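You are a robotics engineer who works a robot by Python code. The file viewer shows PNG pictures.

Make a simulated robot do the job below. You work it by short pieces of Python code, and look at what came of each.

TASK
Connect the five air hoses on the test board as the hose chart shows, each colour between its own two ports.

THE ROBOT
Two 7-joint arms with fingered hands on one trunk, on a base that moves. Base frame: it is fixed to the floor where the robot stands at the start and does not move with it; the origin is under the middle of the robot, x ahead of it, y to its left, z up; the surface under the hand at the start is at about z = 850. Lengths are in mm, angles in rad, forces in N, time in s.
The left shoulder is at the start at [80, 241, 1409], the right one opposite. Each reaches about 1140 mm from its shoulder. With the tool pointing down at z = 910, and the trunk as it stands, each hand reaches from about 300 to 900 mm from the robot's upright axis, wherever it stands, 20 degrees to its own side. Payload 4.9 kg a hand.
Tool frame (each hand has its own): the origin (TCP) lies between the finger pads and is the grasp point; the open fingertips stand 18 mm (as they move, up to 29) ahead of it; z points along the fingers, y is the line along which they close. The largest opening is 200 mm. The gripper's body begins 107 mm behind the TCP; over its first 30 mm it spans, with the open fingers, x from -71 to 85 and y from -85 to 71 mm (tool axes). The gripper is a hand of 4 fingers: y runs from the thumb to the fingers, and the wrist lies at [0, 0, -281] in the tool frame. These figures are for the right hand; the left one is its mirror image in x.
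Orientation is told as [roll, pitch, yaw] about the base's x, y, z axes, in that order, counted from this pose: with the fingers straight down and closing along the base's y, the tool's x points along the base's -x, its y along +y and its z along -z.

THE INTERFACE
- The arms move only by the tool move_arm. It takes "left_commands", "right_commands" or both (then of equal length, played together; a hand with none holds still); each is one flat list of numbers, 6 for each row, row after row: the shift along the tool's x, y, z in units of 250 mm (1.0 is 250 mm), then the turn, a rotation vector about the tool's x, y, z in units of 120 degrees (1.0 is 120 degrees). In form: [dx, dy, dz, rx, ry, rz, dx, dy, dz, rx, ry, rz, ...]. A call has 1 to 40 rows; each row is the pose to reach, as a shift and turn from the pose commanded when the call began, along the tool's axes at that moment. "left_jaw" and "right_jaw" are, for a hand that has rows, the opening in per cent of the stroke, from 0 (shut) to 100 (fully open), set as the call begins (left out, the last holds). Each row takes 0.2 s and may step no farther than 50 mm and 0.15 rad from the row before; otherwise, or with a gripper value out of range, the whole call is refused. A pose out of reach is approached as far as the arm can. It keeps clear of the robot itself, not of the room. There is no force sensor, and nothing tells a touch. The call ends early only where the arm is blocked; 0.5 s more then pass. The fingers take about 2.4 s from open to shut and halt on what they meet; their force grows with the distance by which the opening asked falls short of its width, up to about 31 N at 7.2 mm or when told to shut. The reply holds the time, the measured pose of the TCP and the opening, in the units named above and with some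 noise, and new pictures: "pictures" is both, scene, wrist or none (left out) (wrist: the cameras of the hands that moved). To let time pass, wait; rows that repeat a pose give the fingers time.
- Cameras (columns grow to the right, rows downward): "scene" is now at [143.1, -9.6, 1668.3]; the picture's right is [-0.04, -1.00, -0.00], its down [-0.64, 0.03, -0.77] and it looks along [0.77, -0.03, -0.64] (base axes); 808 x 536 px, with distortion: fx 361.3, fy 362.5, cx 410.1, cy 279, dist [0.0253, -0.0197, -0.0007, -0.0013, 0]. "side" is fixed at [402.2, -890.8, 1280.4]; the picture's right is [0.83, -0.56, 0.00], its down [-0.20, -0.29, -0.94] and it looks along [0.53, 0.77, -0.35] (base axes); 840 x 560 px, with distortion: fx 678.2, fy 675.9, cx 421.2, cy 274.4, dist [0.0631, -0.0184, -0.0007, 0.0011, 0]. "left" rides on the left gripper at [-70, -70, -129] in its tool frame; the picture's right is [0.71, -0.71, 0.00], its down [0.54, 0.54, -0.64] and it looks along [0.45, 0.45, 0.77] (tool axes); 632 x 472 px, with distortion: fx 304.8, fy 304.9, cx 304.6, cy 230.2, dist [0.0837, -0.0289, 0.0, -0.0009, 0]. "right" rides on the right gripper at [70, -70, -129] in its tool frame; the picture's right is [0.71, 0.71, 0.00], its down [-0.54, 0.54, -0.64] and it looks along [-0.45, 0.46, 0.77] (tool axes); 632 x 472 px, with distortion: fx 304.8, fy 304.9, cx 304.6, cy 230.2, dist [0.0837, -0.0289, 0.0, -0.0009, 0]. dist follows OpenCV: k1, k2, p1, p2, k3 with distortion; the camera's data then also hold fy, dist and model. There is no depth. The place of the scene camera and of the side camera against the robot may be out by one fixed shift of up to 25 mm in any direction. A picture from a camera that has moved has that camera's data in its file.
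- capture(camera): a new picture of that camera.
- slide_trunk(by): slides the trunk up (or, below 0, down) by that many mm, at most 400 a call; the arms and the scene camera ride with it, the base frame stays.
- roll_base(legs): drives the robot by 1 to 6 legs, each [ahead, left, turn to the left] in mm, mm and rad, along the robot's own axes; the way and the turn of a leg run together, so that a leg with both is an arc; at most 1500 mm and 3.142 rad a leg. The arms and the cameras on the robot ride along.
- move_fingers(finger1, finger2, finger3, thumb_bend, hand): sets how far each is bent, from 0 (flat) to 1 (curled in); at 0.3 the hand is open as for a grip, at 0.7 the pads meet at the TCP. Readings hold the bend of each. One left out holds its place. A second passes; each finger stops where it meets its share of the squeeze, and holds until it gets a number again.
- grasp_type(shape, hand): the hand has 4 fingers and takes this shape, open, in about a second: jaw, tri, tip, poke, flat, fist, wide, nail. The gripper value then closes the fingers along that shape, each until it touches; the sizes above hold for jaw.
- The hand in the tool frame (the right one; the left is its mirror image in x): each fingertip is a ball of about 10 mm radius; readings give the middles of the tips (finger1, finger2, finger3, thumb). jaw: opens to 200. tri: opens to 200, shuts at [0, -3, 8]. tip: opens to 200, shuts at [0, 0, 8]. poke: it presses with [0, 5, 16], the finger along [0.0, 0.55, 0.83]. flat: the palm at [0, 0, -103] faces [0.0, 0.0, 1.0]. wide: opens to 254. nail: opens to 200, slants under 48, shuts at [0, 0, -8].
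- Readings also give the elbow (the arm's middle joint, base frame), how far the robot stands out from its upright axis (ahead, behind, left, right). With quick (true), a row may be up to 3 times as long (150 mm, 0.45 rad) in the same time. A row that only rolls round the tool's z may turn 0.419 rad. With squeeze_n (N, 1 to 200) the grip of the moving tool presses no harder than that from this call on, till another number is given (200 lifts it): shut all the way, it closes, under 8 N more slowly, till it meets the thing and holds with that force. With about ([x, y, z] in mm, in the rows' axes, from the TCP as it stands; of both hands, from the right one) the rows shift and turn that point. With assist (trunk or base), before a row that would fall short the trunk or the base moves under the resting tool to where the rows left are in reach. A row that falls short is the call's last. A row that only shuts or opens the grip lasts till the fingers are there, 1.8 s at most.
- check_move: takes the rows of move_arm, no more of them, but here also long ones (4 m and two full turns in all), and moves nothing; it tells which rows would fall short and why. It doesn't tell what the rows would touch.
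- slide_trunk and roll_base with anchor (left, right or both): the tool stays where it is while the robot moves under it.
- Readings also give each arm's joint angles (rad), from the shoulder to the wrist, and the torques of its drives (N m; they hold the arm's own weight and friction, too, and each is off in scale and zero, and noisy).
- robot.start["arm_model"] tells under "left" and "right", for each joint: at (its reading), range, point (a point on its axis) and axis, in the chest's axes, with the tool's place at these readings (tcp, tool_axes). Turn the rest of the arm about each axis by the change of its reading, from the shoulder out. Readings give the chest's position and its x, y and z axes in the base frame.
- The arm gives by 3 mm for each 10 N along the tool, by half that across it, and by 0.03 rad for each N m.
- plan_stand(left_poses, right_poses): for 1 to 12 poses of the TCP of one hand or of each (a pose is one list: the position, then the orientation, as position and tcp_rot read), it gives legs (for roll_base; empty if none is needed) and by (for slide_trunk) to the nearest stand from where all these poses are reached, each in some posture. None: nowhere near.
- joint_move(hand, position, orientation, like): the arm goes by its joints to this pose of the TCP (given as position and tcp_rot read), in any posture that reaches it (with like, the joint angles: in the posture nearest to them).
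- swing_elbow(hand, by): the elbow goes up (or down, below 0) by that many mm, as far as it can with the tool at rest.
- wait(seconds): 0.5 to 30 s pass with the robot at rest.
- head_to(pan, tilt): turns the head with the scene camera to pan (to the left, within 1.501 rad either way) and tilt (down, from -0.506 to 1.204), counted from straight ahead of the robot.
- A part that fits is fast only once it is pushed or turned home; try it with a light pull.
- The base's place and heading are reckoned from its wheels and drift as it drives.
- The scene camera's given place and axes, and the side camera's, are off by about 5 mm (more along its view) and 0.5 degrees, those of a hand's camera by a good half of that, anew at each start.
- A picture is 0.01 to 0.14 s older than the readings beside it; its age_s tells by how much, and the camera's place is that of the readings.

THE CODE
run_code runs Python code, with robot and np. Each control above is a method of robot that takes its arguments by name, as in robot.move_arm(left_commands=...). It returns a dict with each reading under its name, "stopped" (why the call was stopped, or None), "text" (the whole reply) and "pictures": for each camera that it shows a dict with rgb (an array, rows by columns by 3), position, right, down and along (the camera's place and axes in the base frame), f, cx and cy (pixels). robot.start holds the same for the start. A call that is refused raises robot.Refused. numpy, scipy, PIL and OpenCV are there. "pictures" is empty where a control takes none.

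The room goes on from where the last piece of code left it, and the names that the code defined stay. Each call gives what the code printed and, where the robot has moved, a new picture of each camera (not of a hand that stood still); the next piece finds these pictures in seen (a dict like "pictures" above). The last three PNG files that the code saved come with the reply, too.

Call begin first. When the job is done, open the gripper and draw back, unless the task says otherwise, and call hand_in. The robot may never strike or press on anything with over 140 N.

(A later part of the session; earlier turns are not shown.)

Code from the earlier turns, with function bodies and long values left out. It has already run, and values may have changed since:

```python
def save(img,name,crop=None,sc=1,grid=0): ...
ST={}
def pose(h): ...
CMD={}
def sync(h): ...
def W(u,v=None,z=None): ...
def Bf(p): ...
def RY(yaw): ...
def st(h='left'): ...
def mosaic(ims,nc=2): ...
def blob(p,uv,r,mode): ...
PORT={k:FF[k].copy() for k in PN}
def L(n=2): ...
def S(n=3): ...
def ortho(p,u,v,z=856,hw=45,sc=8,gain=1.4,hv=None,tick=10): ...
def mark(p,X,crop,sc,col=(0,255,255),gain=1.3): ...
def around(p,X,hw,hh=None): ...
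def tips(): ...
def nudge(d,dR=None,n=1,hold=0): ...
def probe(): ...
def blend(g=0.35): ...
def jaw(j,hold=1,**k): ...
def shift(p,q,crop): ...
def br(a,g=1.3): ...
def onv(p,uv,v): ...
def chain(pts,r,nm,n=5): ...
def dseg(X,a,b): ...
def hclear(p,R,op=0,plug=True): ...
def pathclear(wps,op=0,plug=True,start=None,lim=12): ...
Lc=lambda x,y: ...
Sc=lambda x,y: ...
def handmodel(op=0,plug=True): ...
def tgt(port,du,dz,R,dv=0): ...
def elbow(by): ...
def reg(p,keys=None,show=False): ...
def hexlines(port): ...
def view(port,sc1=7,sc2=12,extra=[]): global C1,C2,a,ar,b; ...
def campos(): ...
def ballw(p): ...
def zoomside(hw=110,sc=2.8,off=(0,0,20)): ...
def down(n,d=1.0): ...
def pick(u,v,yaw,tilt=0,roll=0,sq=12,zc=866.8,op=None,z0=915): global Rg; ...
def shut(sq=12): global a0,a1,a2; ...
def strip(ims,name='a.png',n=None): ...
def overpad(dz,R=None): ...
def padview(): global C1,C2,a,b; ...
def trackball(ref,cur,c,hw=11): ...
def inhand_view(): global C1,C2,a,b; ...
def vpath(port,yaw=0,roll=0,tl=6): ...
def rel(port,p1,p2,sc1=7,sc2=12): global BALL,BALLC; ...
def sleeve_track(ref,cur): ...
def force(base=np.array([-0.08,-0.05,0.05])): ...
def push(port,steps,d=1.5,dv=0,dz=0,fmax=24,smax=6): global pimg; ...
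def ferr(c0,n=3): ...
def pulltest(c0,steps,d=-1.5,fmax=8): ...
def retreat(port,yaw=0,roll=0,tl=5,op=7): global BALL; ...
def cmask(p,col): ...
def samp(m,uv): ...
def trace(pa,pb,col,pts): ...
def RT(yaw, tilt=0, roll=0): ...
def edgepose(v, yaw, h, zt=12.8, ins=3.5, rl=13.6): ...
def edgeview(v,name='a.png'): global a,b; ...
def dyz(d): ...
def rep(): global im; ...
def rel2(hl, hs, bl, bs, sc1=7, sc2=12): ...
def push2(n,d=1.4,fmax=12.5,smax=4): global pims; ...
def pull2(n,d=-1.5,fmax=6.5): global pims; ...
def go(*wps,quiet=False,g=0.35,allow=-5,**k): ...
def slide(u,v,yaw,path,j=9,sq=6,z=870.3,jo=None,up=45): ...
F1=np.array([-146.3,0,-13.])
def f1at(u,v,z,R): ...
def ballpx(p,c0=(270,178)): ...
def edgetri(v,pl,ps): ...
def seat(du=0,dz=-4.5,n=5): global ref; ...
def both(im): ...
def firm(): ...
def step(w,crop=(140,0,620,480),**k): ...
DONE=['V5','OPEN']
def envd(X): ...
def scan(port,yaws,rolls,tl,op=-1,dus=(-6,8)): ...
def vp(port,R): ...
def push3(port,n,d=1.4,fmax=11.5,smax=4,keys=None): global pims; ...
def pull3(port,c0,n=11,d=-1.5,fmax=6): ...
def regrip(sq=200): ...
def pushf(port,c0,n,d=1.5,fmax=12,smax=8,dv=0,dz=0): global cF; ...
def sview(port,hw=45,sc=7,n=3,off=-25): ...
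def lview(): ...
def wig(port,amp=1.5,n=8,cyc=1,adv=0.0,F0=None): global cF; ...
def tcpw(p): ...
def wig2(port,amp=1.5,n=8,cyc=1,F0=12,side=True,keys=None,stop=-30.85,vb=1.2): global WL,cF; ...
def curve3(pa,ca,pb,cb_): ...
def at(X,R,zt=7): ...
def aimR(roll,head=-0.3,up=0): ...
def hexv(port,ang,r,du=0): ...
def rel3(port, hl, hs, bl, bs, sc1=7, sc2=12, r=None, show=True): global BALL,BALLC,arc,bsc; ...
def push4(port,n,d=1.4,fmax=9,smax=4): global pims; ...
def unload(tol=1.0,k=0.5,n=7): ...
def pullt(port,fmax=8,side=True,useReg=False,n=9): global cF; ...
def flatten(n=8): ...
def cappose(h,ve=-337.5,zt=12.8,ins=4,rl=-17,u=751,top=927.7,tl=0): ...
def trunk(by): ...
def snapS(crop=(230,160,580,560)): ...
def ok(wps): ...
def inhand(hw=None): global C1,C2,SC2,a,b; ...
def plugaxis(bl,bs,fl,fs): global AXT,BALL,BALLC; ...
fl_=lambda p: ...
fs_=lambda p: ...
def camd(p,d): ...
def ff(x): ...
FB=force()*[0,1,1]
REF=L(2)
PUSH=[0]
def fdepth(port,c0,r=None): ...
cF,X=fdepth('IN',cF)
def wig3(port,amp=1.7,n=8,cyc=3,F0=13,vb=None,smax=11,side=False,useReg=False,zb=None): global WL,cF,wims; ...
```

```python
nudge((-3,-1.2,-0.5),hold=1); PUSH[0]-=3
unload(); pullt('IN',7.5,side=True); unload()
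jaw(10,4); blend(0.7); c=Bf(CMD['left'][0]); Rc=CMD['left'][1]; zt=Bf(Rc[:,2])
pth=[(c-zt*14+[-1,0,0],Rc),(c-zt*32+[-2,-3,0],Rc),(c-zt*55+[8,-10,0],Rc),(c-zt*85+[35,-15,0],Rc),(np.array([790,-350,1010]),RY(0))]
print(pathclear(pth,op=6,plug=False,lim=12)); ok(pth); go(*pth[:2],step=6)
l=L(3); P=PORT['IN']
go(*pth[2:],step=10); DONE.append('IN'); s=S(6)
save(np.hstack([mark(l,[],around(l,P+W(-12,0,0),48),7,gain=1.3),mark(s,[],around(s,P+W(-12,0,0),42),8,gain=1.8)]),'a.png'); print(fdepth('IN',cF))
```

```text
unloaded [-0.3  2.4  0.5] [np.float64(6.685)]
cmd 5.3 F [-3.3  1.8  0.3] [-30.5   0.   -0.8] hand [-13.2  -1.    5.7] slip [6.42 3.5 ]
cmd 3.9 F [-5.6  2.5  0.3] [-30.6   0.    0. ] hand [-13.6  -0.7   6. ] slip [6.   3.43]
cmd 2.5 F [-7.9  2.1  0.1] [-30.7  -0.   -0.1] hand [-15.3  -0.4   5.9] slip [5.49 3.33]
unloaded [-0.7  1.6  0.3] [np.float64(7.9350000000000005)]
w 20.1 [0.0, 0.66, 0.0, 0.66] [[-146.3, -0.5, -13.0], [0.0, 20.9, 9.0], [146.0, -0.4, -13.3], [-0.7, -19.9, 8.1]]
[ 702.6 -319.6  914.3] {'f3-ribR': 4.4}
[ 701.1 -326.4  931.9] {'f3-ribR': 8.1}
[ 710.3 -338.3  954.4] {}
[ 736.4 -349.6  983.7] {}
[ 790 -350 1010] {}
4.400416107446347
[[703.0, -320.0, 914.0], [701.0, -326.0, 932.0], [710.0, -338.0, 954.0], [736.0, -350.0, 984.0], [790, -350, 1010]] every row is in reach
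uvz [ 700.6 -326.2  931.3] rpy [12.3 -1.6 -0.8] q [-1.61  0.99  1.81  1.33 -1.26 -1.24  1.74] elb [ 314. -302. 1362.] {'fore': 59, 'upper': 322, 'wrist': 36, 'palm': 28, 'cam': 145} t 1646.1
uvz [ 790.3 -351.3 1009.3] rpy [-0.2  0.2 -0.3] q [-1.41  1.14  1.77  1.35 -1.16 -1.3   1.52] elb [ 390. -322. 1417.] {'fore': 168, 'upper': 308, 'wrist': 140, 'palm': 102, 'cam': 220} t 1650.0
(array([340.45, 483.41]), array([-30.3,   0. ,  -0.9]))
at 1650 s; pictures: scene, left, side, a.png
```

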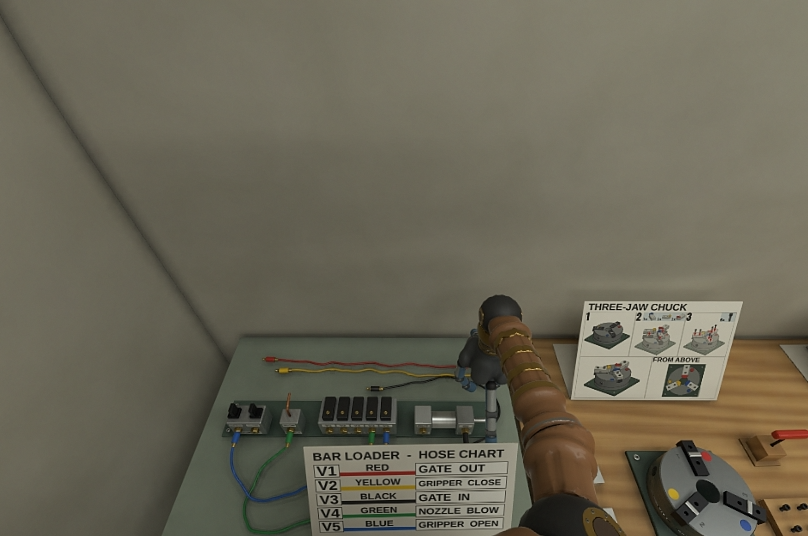

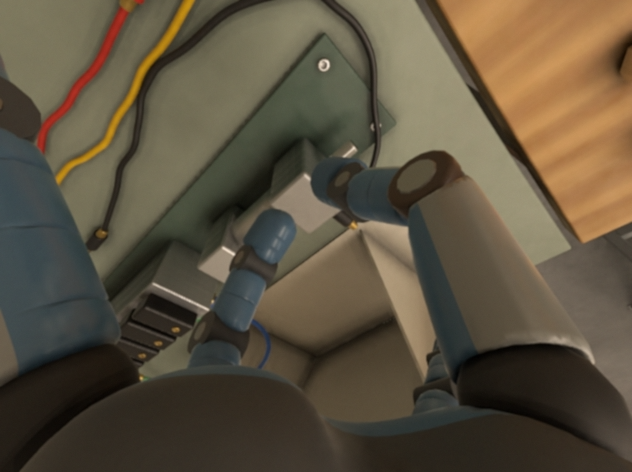

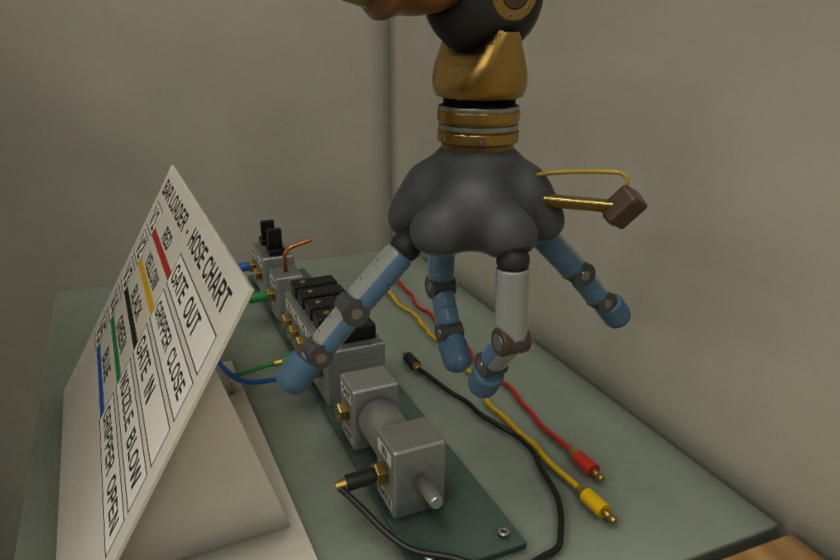

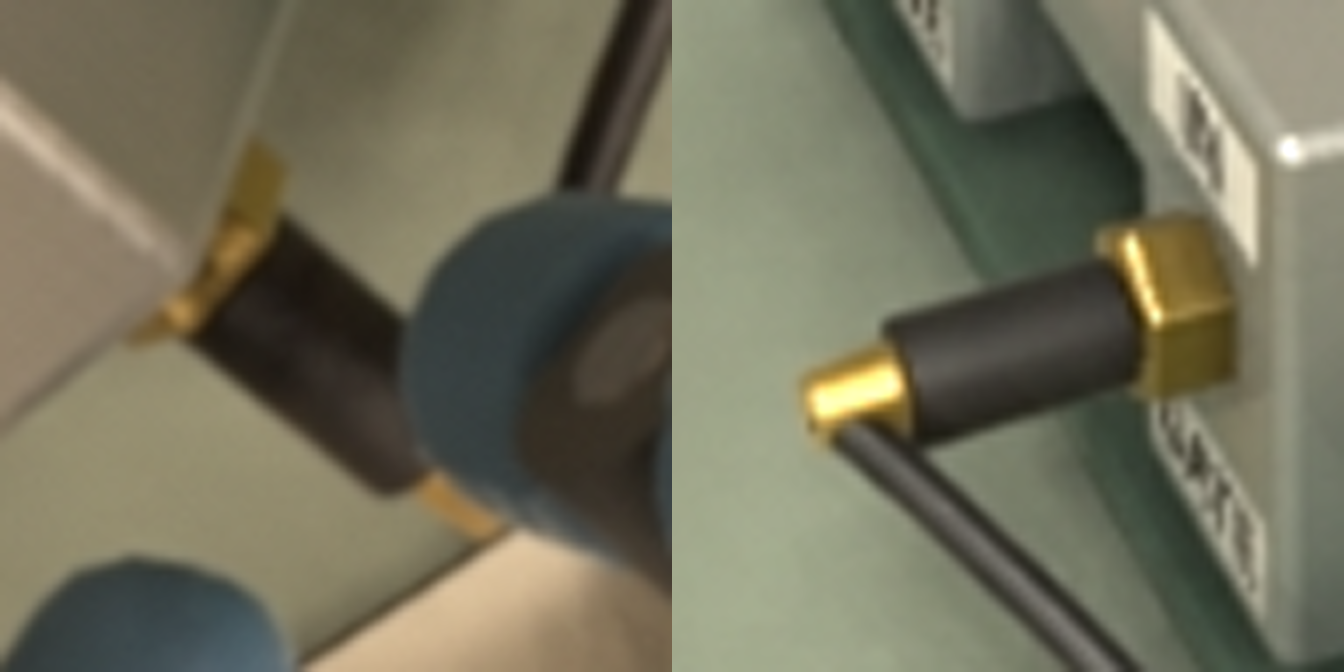

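```python
pth=[((840,-280,1060),30),((855,-150,1110),70),((855,-80,1110),95)]
print(pathclear(pth,op=6,plug=False,lim=25)); 
if ok(pth):
    go(*pth,step=20); trunk(-104); sync('left'); st(); print(ST['chest position'])
l=L(3); save(ortho(l,860,-80,857,hw=60,sc=7,hv=70),'a.png')
```

```text
[ 840 -280 1060] {}
[ 855 -150 1110] {}
[ 855  -80 1110] {}
62.74190967086204
[[840, -280, 1060], [855, -150, 1110], [855, -80, 1110]] every row is in reach
uvz [ 853.8  -80.7 1109. ] rpy [ 0.1  0.2 95.2] q [-1.11  1.32  1.84  1.72 -1.26 -1.36  2.54] elb [ 516. -297. 1492.] {'fore': 278, 'upper': 320, 'wrist': 241, 'palm': 193, 'cam': 298} t 1654.7
trunk -104 [ 854.6  -81.9 1007.5] None
uvz [ 854.6  -81.9 1007.5] rpy [ 0.1  0.1 95. ] q [-1.11  1.32  1.83  1.73 -1.27 -1.36  2.54] elb [ 519. -300. 1388.] {'fore': 180, 'upper': 222, 'wrist': 199, 'palm': 163, 'cam': 274} t 1656.5
[176.9, -212.1, 1508.2]
at 1657 s; pictures: scene, right, left, side, a.png
```

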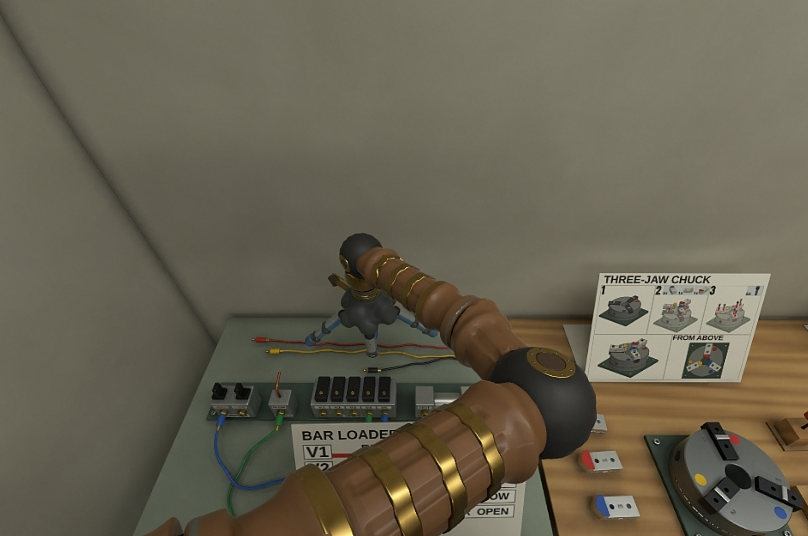

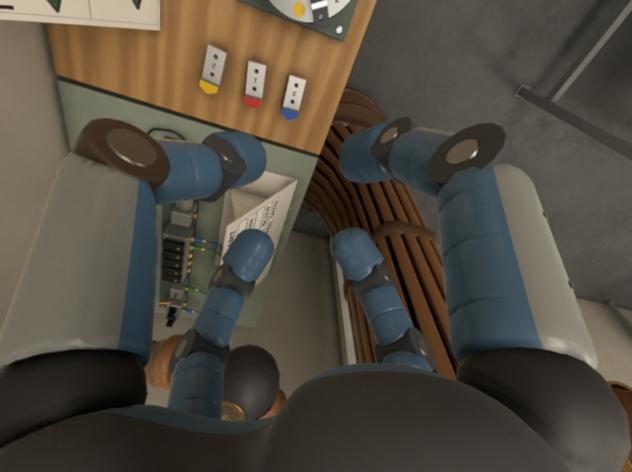

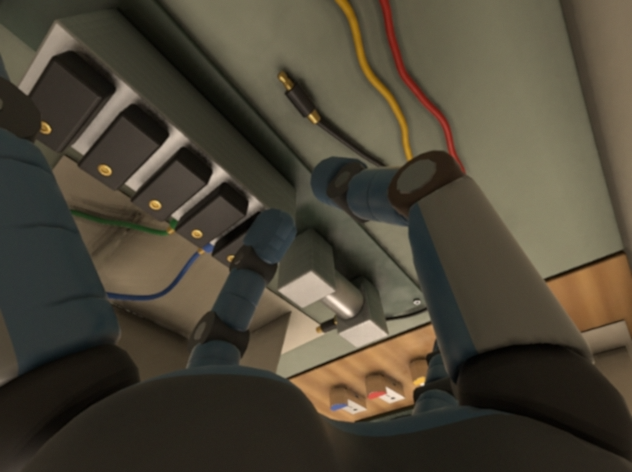

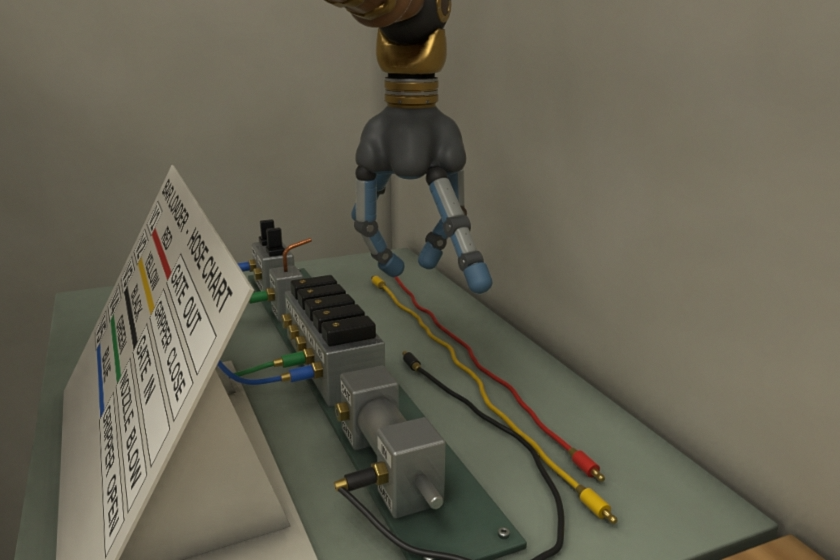

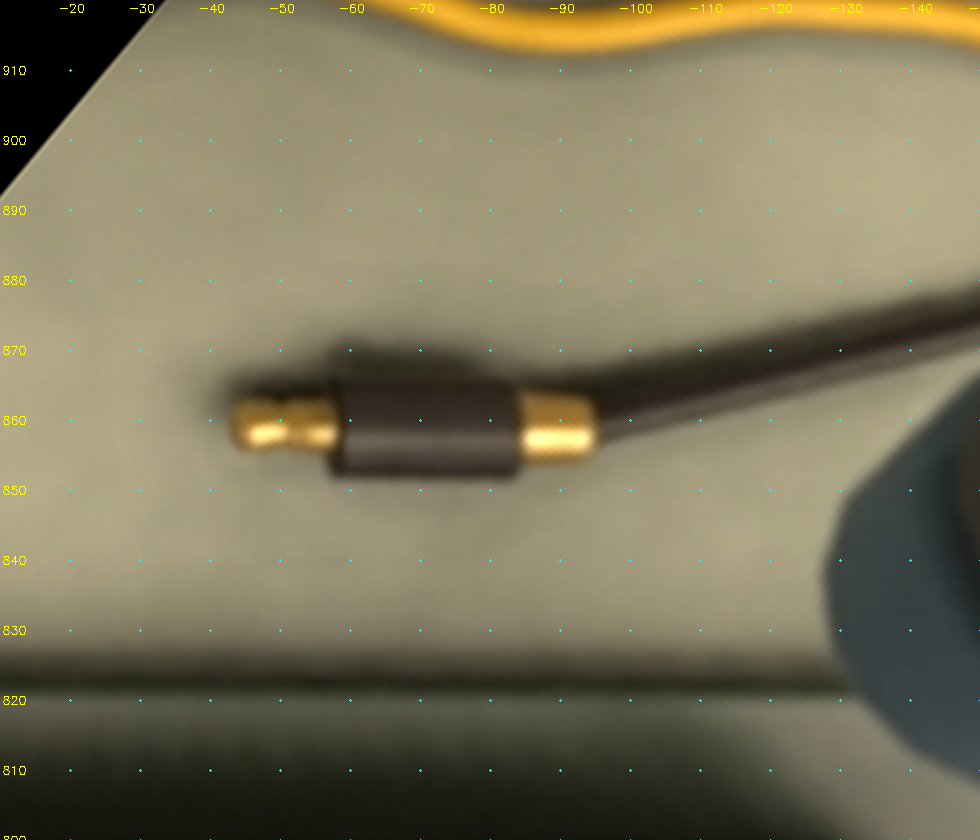

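```python
print(F1); flatten(); F1=np.array(ST['left_fingertips'][0]); Rk=RT(90,-17,0)
pth=[f1at(838,-72,960,Rk),f1at(837,-72,890,Rk),f1at(836,-72,863.5,Rk),f1at(859.5,-72,863.5,Rk),f1at(853,-72,868,Rk),f1at(853,-72,930,Rk)]
print(pathclear(pth,op=5,plug=False,lim=12)); ok(pth)
```

```text
[-146.3    0.   -13. ]
[0.0, 0.66, 0.0, 0.66] [[-139.8, -0.3, -9.8], [-0.2, 19.6, 9.4], [140.4, 0.3, -10.6], [-0.7, -19.9, 8.1]]
[ 837.7 -208.6  991.5] {}
[ 836.7 -208.6  921.5] {}
[ 835.7 -208.6  895. ] {'pinch-cylOUT': -2.2, 'f1-table': 2.6, 'f1-plate': 2.9}
[ 859.2 -208.6  895. ] {'pinch-cylOUT': 1.2, 'f1-table': 2.6, 'f1-plate': 7.3}
[ 852.7 -208.6  899.5] {'f1-table': 4.9}
[ 852.7 -208.6  961.5] {'f1-table': 11.9}
-2.199264207570671
[[838.0, -209.0, 992.0], [837.0, -209.0, 922.0], [836.0, -209.0, 895.0], [859.0, -209.0, 895.0], [853.0, -209.0, 900.0], [853.0, -209.0, 962.0]] every row is in reach
at 1660 s; pictures: scene, left, side
```

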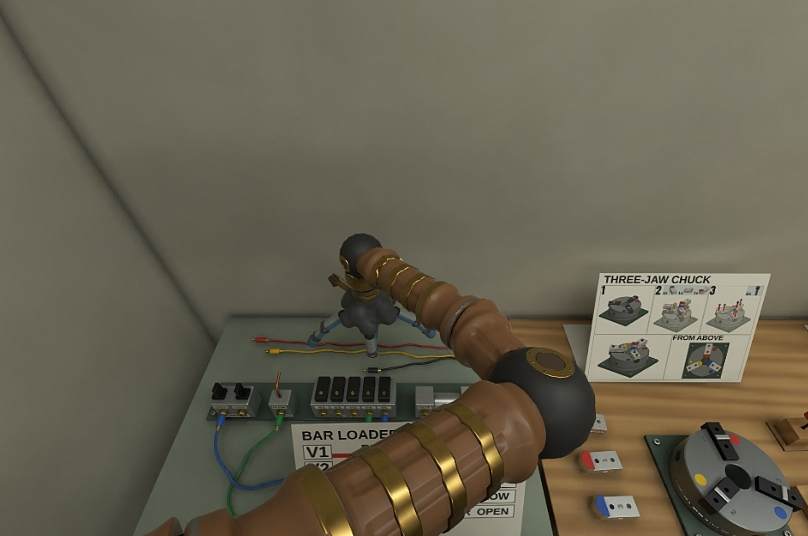

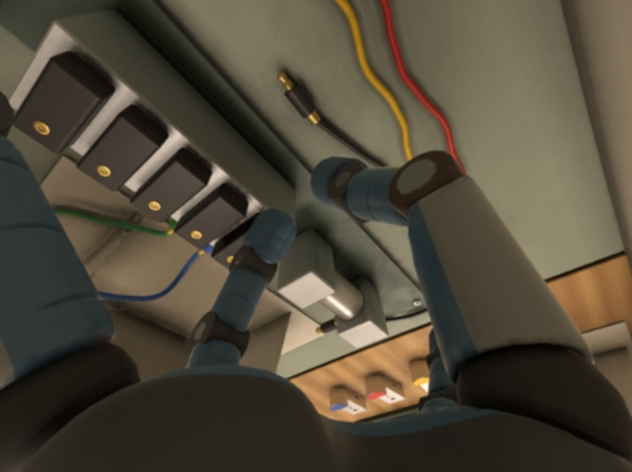

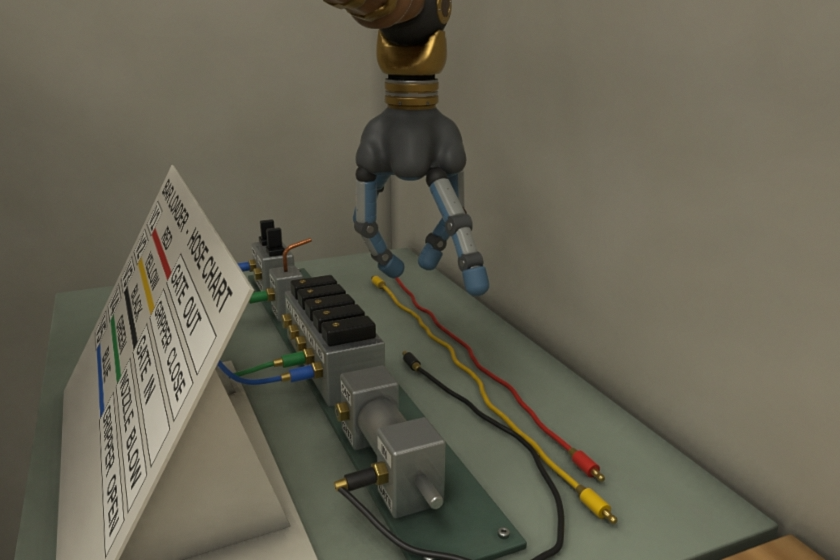

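```python
Rk=RT(98,-20,0)
pth=[f1at(838,-72,960,Rk),f1at(837,-72,890,Rk),f1at(836.5,-72,862.5,Rk),f1at(859.5,-72,862.5,Rk),f1at(853,-72,868,Rk),f1at(853,-72,940,Rk)]
if pathclear(pth,op=5,plug=False,lim=12)>0 and ok(pth):
    sims=[]
    go(pth[0],step=15,quiet=True); go(pth[1],step=10,quiet=True)
    for w in pth[2:]: go(w,step=5,quiet=True); snapS((340,300,520,440)); print(force())
    save(mosaic(sims,4),'b.png',sc=2.2)
    go(((870,-85,985),90),step=15)
    l=L(3); save(ortho(l,870,-80,857,hw=50,sc=7,hv=60),'a.png')
```

```text
[ 856.5 -205.5  998.6] {}
[ 855.5 -205.5  928.6] {}
[ 855.  -205.5  901.1] {'f1-table': 1.6, 'f1-plate': 3.0}
[ 878.  -205.5  901.1] {'f1-table': 1.6, 'f1-plate': 7.4}
[ 871.5 -205.5  906.6] {'f1-table': 4.4}
[ 871.5 -205.5  978.6] {'f1-table': 11.9}
[[856.0, -205.0, 999.0], [855.0, -205.0, 929.0], [855.0, -205.0, 901.0], [878.0, -205.0, 901.0], [871.0, -205.0, 907.0], [871.0, -205.0, 979.0]] every row is in reach
[ 0.3 -1.7  0.7]
[ 0.5 -1.3  0.5]
[-0.1 -1.5  0.5]
[-0.4 -1.3  0.4]
uvz [870.1 -84.2 983.8] rpy [ 0.1 -0.2 90.2] q [-1.08  1.28  1.83  1.64 -1.25 -1.35  2.5 ] elb [ 523. -289. 1372.] {'fore': 163, 'upper': 202, 'wrist': 211, 'palm': 179, 'cam': 296} t 1673.9
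at 1674 s; pictures: scene, left, side, b.png, a.png
```

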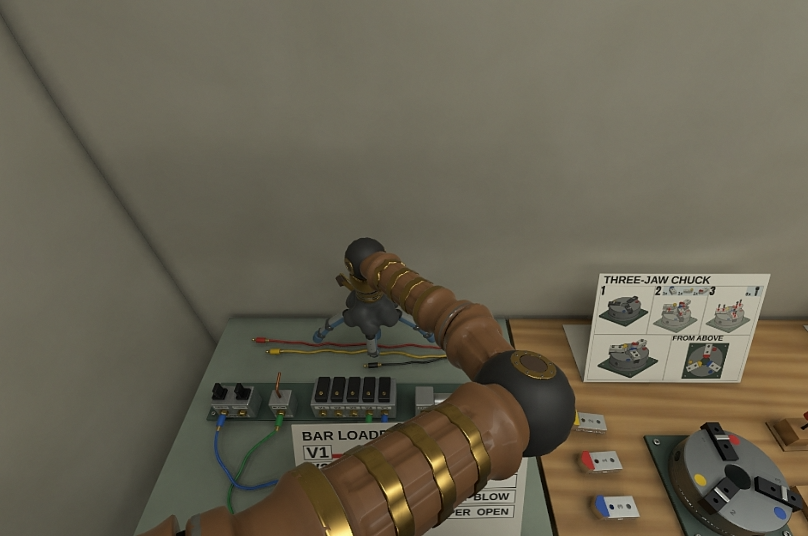

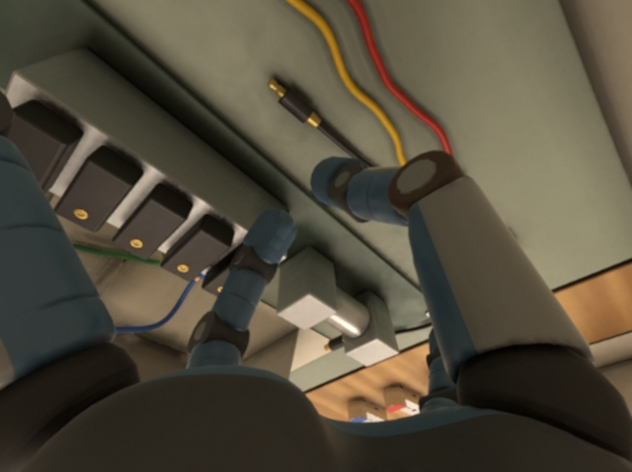

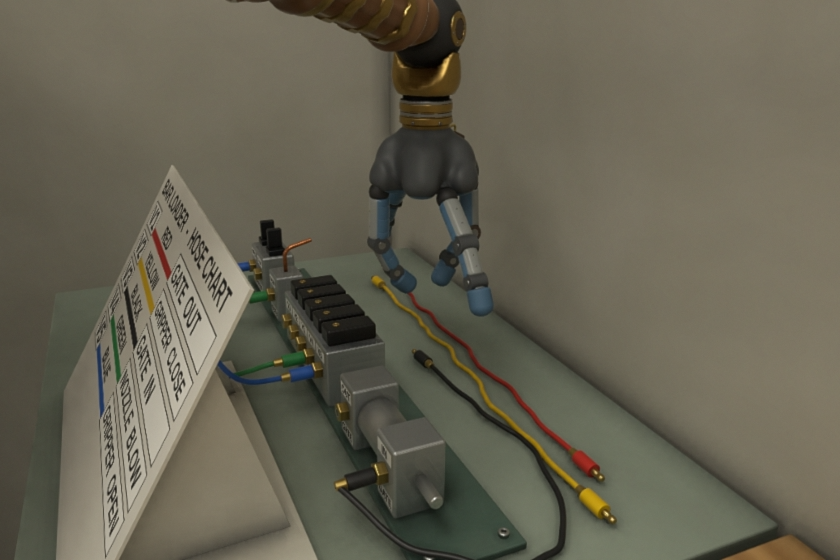

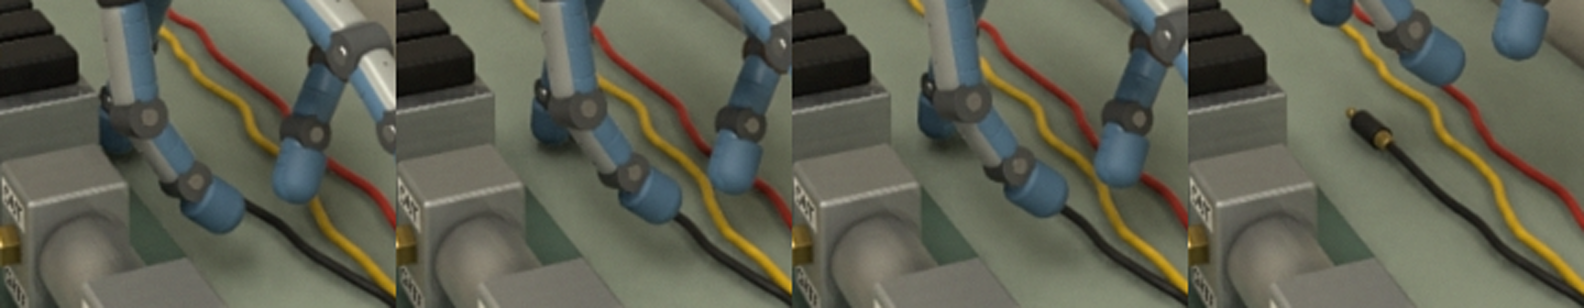

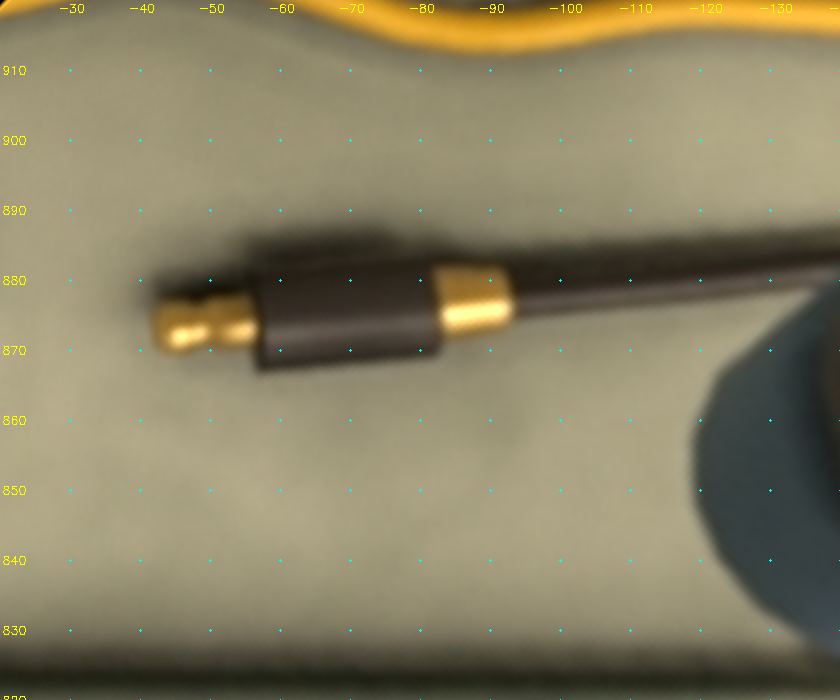

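```python
jaw(9.5,3); print({k:round(float(d),1) for k,d in sorted(hclear(W(875.5,-73,866.8),RY(95),5,False).items(),key=lambda t:t[1]) if d<15})
pick(875.5,-73,95); print(force()); shut()
```

```text
w 18.3 [0.0, 0.66, 0.0, 0.66] [[-145.8, 0.6, -12.3], [-0.2, 19.6, 9.4], [145.9, -0.6, -13.0], [-0.8, -18.9, 8.5]]
{'pinch-table': -0.2, 'pinch-valve': 6.7, 'pinch-sol': 11.7}
uvz [875.8 -72.8 869. ] rpy [ 0.  -0.1 94.8] q [-1.01  1.15  1.91  1.44 -1.16 -1.21  2.63] elb [ 533. -252. 1314.] {'fore': 90, 'upper': 145, 'wrist': 214, 'palm': 211, 'cam': 317} t 1679.9
[[-145.8, 0.6, -12.3], [-0.6, 18.7, 8.2], [145.9, -0.6, -13.0], [-0.8, -18.9, 8.5]]
[0.8 0.8 0. ]
w 13.3 [0.24, 0.69, 0.23, 0.67] [[-118.6, 0.2, 5.9], [0.1, 13.7, 7.1], [121.1, 0.2, 2.8], [0.7, -13.8, 6.6]]
[[-115.5, -0.2, 5.9], [0.1, 13.7, 7.1], [116.9, 0.0, 6.3], [0.7, -13.8, 6.6]] [0.25, 0.69, 0.25, 0.67]
at 1683 s; pictures: scene, left, side, a.png
```

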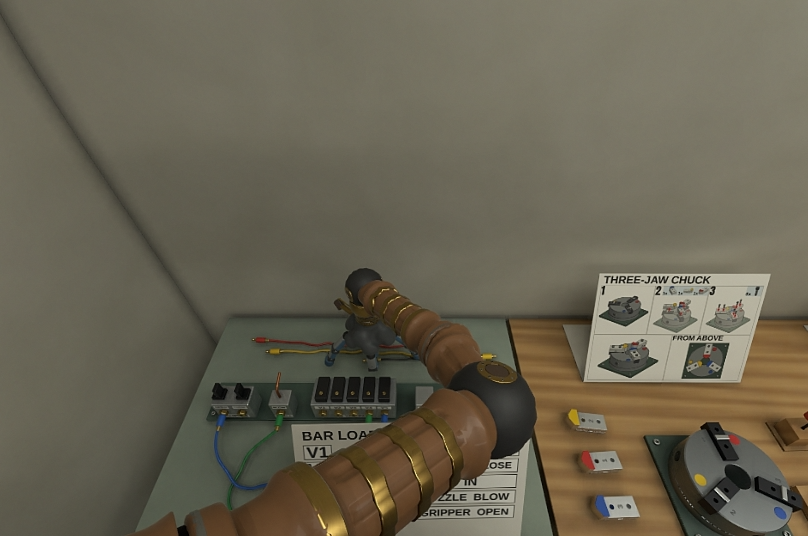

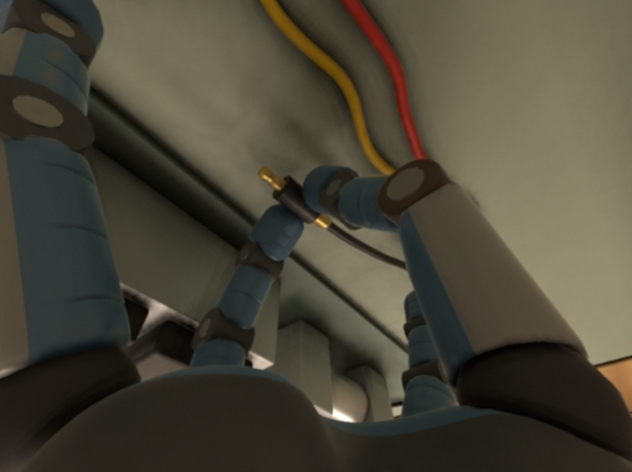

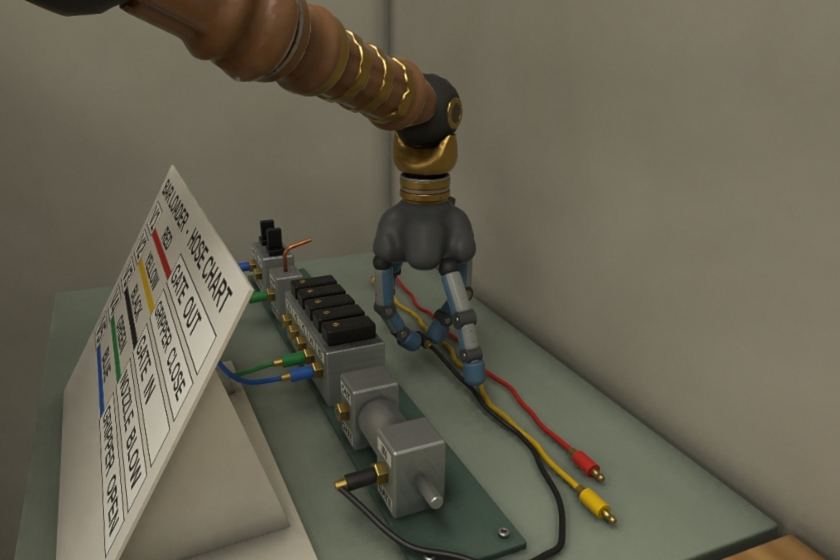

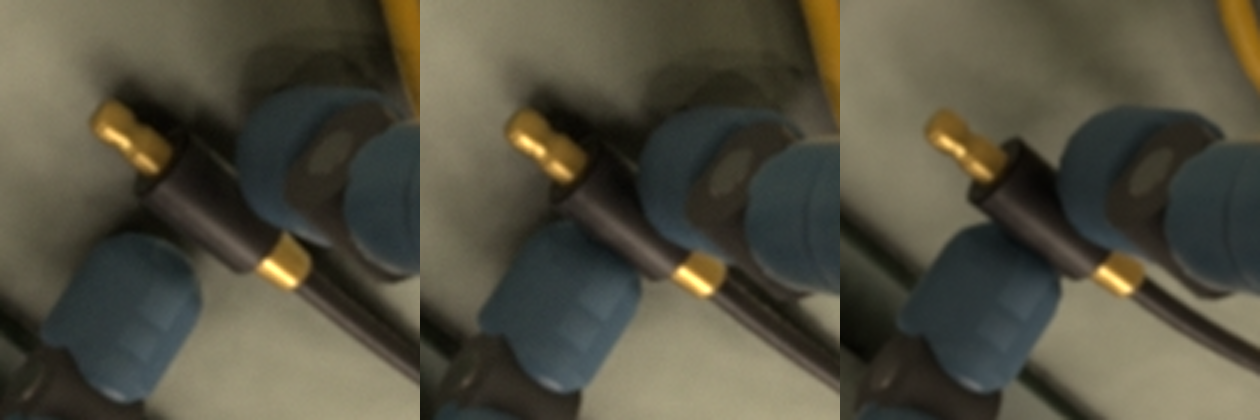

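```python
ref=L(2); cb=(265.5,174); cf=(323,221)
flatten(); print(both(L(1)))
p,R=edgepose(-161,90,-4,rl=17); print({k:round(float(d),1) for k,d in sorted(hclear(W(p),R,0,False).items(),key=lambda t:t[1]) if d<12})
pth=[((872,-161,898),90),((845,-161,892),RT(90,0,-17)),edgepose(-161,90,16,rl=17),edgepose(-161,90,4,rl=17)]
if pathclear(pth,op=0,plug=False,lim=10)>2 and ok(pth):
    for w in pth:
        go(w,step=6,astep=0.06,quiet=True); print(both(L(1)),force())
    st(); edgeview(-161)
```

```text
[0.05, 0.69, 0.03, 0.67] [[-139.9, 0.1, -10.7], [0.1, 13.7, 7.1], [139.9, 0.1, -10.3], [0.7, -13.8, 6.6]]
(array([-0.07, -0.15]), array([0.  , 0.08]))
{'pinch-plate': -0.1, 'pinch-table': 2.5}
[ 872 -161  898] {}
[ 845 -161  892] {}
[ 820.5 -161.   893.2] {}
[ 820.5 -161.   881.2] {'pinch-plate': 5.3}
[[872, -161, 898], [845, -161, 892], [821.0, -161.0, 893.0], [821.0, -161.0, 881.0]] every row is in reach
(array([ 0.  , -0.11]), array([-0.01,  0.1 ])) [-0.1  0.3 -0. ]
(array([-0.26, -1.06]), array([ 0.04, -0.08])) [-2.3  0.5  0.7]
(array([-0.15, -1.13]), array([ 0.02, -0.07])) [-2.  -0.2  0.6]
(array([-0.34, -1.59]), array([ 0.03, -0.03])) [-1.6  0.2  0.5]
uvz [ 821.  -161.7  880.4] rpy [16.8  0.1 90.1] q [-1.01  1.19  1.91  1.26 -1.39 -1.42  2.79] elb [ 539. -258. 1330.] {'fore': 105, 'upper': 159, 'wrist': 221, 'palm': 194, 'cam': 310} t 1695.3
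at 1695 s; pictures: scene, left, side, a.png
```

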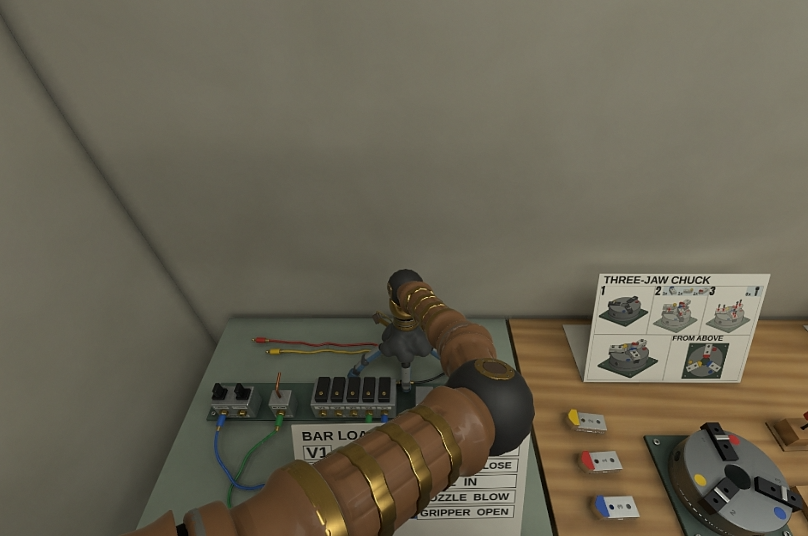

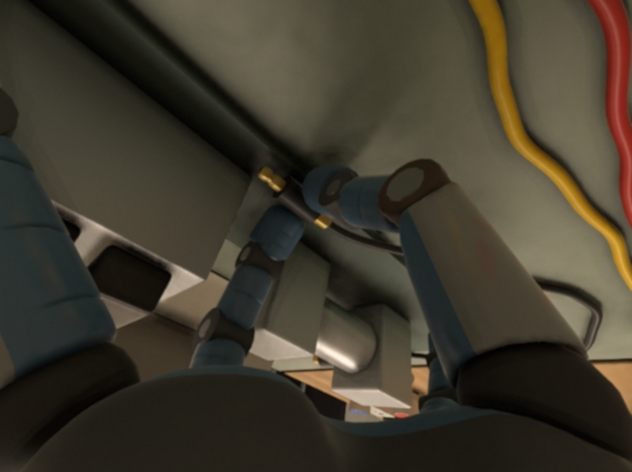

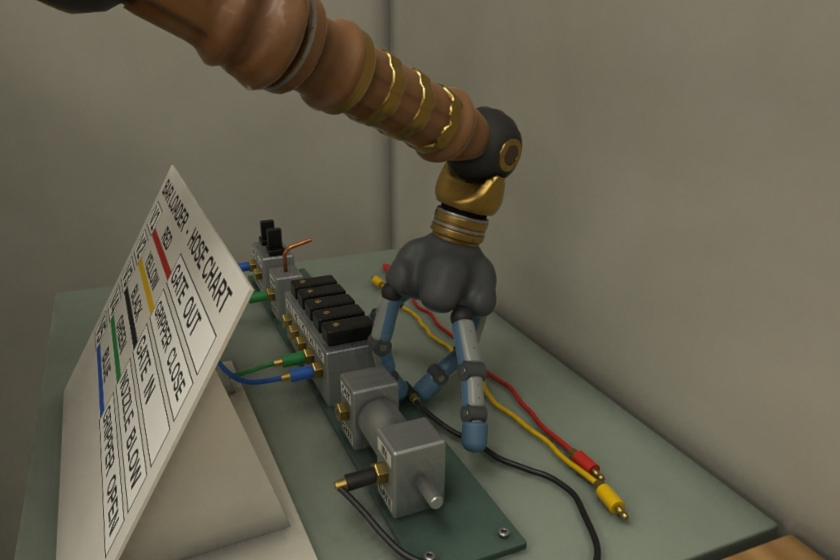

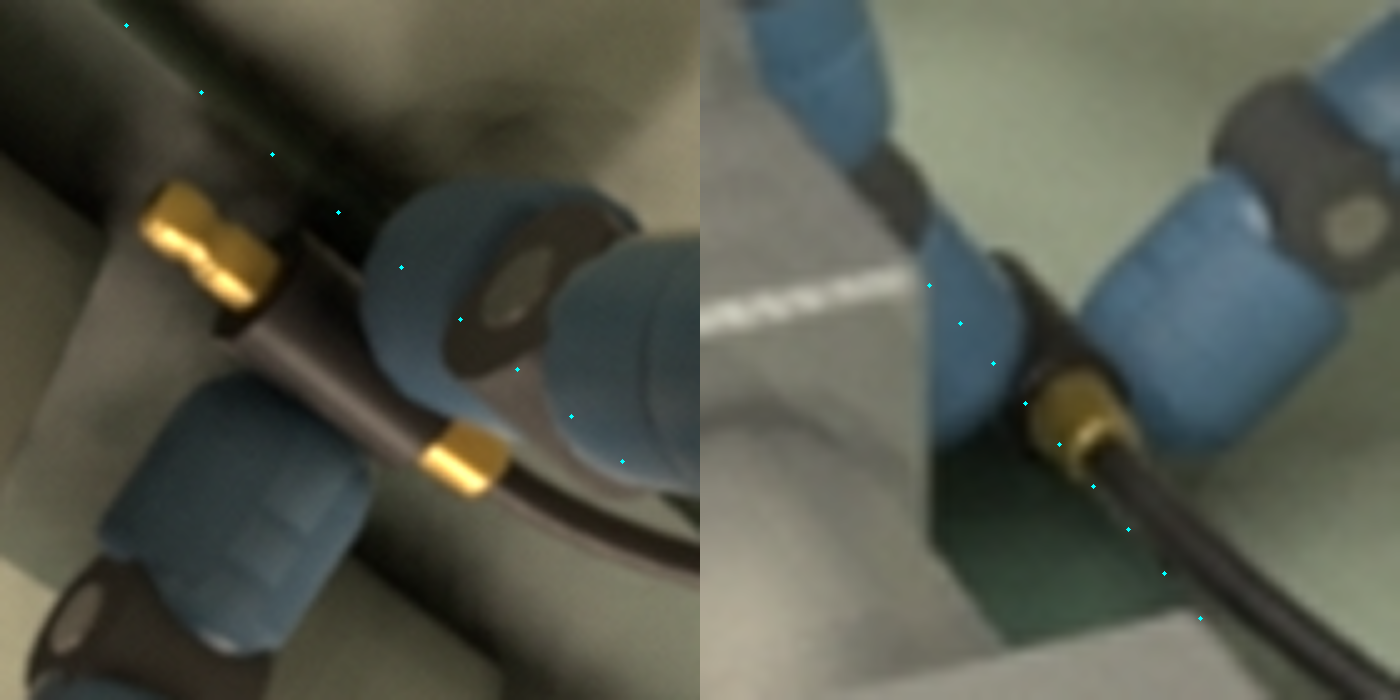

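```python
cb=(265.5,175); ims=seat(0.3,dz=-4,n=7)
```

```text
(array([-0.05, -0.05]), 1.0) dy,dz [0.06 0.12] [-2.1  0.3  0.6] [ 821.3 -161.1  877.5] cmd [ 821.  -161.3  876.9] [[0.1, 13.7, 7.1], [0.7, -13.8, 6.6]] [-2.06, 31.62, -9.76, 0.96]
(array([ 0.22, -0.92]), 1.0) dy,dz [-0.06  0.89] [-1.7  0.1  0.5] [ 821.4 -161.4  877.7] cmd [ 821.  -161.3  876.9] [[0.1, 13.7, 7.1], [-0.1, -14.7, 8.0]] [-1.05, 31.35, -10.55, -0.02]
(array([ 0.19, -0.25]), 0.99) dy,dz [-0.14  0.09] [-1.2  0.5  0.3] [ 821.5 -161.4  877.2] cmd [ 820.6 -161.3  875.6] [[0.1, 13.7, 7.1], [-0.1, -14.7, 8.0]] [-0.31, 31.22, -10.83, 0.51]
(array([-0.45,  0.58]), 0.99) dy,dz [ 0.34 -0.19] [-0.8  0.4  0.2] [ 821.6 -161.1  874.9] cmd [ 820.2 -161.3  874.3] [[0.1, 13.7, 7.1], [0.0, -15.6, 7.2]] [-0.24, 29.76, -9.58, 0.6]
(array([-1.13,  1.72]), 1.0) dy,dz [ 0.81 -0.81] [-0.8  0.3  0.2] [ 821.2 -161.2  874.4] cmd [ 819.8 -161.3  872.9] [[-0.8, 15.9, 8.6], [0.0, -15.6, 7.2]] [-0.1, 28.46, -8.59, -0.32]
(array([-2.12,  3.7 ]), 0.99) dy,dz [ 1.44 -2.11] [ 0.6  0.4 -0.2] [ 821.3 -160.9  874. ] cmd [ 819.4 -161.3  871.6] [[0.2, 15.9, 7.6], [-0.7, -14.7, 6.8]] [-0.08, 28.58, -9.91, 0.07]
(array([-3.28,  5.52]), 0.99) dy,dz [ 2.26 -3.01] [ 1.   0.6 -0.3] [ 819.6 -161.5  872.6] cmd [ 819.  -161.3  870.2] [[0.2, 15.9, 7.6], [-0.7, -14.7, 6.8]] [0.25, 29.52, -9.75, 0.21]
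(array([-2.86,  5.77]), 0.99) dy,dz [ 1.81 -3.82] [ 0.9  0.4 -0.3] [ 819.4 -161.3  872.5] cmd [ 818.6 -161.3  868.9] [[0.2, 15.9, 7.6], [-0.7, -14.7, 6.8]] [0.16, 27.78, -8.21, 0.48]
(array([-3.25,  6.38]), 0.98) dy,dz [ 2.09 -4.12] [ 0.4 -0.2 -0.1] [ 819.4 -162.1  872.6] cmd [ 818.2 -161.3  867.6] [[0.2, 17.5, 8.7], [-0.7, -14.7, 6.8]] [-1.31, 27.58, -9.16, 1.15]
at 1704 s; pictures: scene, left, side, b.png
```

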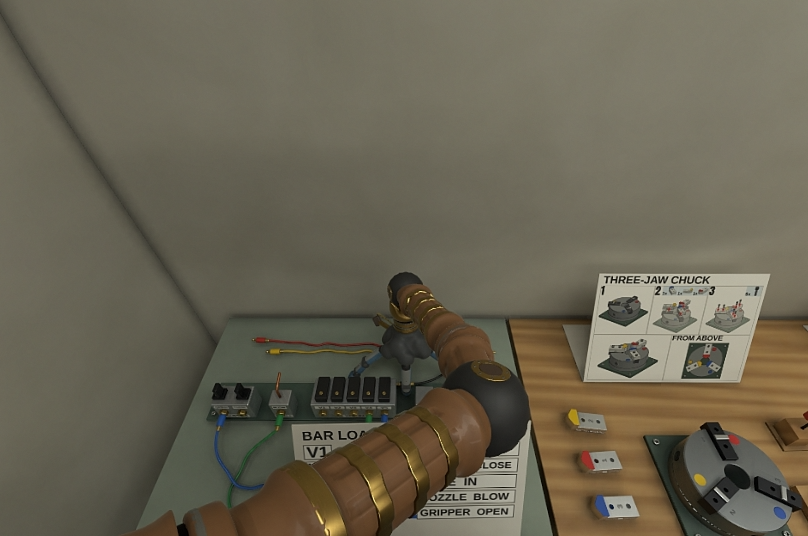

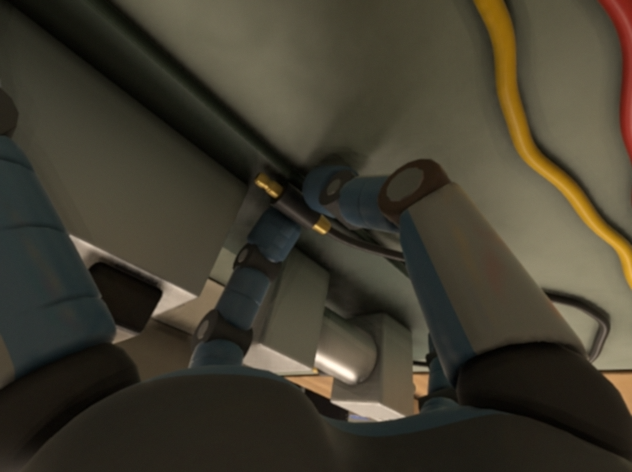

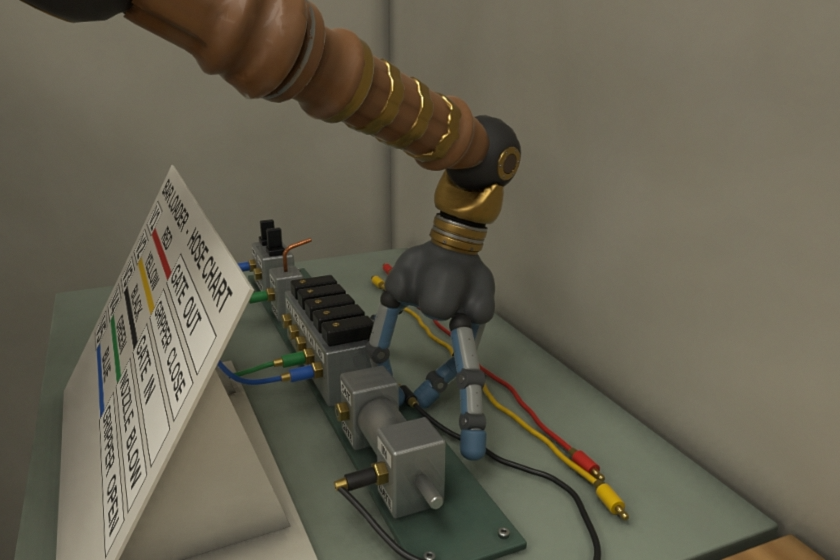

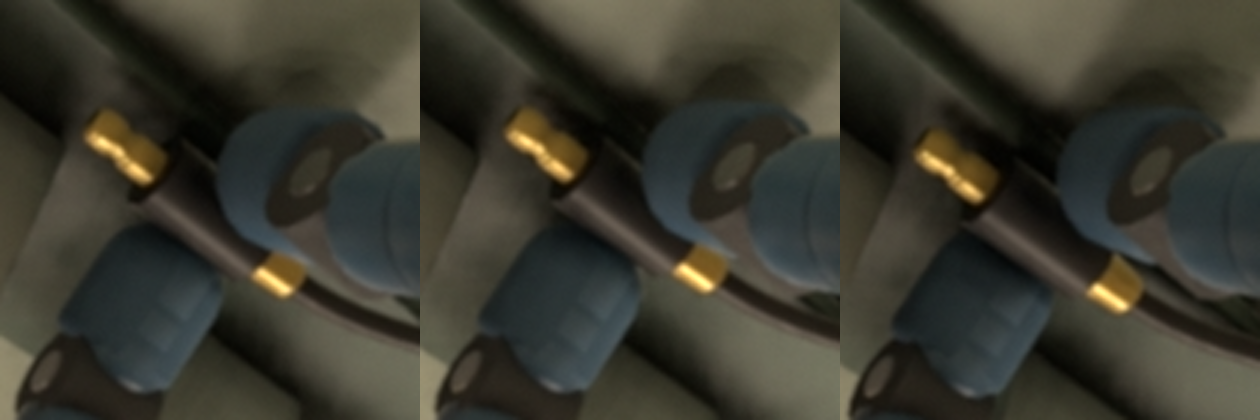

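```python
firm(); sims=[]; cr=(230,160,680,560)
pth=[((845,-190,980),75),((840,-270,1090),45),((820,-330,1200),20),((770,-335,1250),5),((705,-320,1250),0)]
print(pathclear(pth,op=0,plug=False,lim=25))
if ok(pth):
    for w in pth: step(w,crop=cr,step=10,astep=0.08)
save(mosaic(sims,3),'b.png',sc=1.2); st()
```

```text
w 14.8 [0.18, 0.69, 0.16, 0.67] [[-129.5, 0.3, -0.6], [0.4, 15.4, 6.7], [129.9, 0.6, -2.5], [-0.1, -13.3, 5.8]]
(array([ 1.43, -5.27]), array([ 0.63, -4.18]))
(array([ 2.12, -4.05]), array([ 0.52, -4.18]))
[0.11, 0.69, 0.0, 0.67] [[-138.0, -0.2, -9.0], [1.2, 15.0, 6.9], [140.1, 0.0, -9.7], [-0.1, -13.3, 5.8]]
(array([ 2.15, -4.04]), array([ 0.5, -4.2]))
[ 845 -190  980] {'pinch-valve': 17.1, 'f1-valve': 24.4, 'pinch-cylOUT': 24.6}
[ 840 -270 1090] {}
[ 820 -330 1200] {}
[ 770 -335 1250] {}
[ 705 -320 1250] {}
17.06156816668178
[[845, -190, 980], [840, -270, 1090], [820, -330, 1200], [770, -335, 1250], [705, -320, 1250]] every row is in reach
(array([ 1.95, -3.77]), array([ 0.21, -3.95])) [-0.6  0.8  0. ] {'fore': 153, 'upper': 231, 'wrist': 186, 'palm': 155, 'cam': 287} [ 468. -323. 1374.]
(array([ 1.81, -3.95]), array([-0.53, -3.56])) [-0.1  0.1 -0. ] {'fore': 229, 'upper': 290, 'wrist': 219, 'palm': 172, 'cam': 312} [ 433. -351. 1426.]
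(array([ 2.04, -3.  ]), array([-0.53, -3.41])) [-0.8  0.3 -0. ] {'fore': 275, 'upper': 295, 'wrist': 276, 'palm': 219, 'cam': 334} [ 409. -357. 1415.]
(array([ 2.3 , -2.64]), array([-0.44, -3.58])) [-0.4  0.6 -0. ] {'fore': 296, 'upper': 310, 'wrist': 290, 'palm': 228, 'cam': 320} [ 372. -359. 1404.]
(array([ 1.66, -3.04]), array([-0.2 , -3.66])) [-0.5  0.7 -0. ] {'fore': 305, 'upper': 335, 'wrist': 267, 'palm': 202, 'cam': 280} [ 318. -363. 1383.]
uvz [ 705.3 -318.3 1250.9] rpy [-0.2  0.1 -0. ] q [-1.59  1.26  1.26  1.92 -1.36 -1.96  1.34] elb [ 318. -363. 1383.] {'fore': 305, 'upper': 335, 'wrist': 267, 'palm': 202, 'cam': 280} t 1736.9
at 1737 s; pictures: scene, left, side, b.png
```

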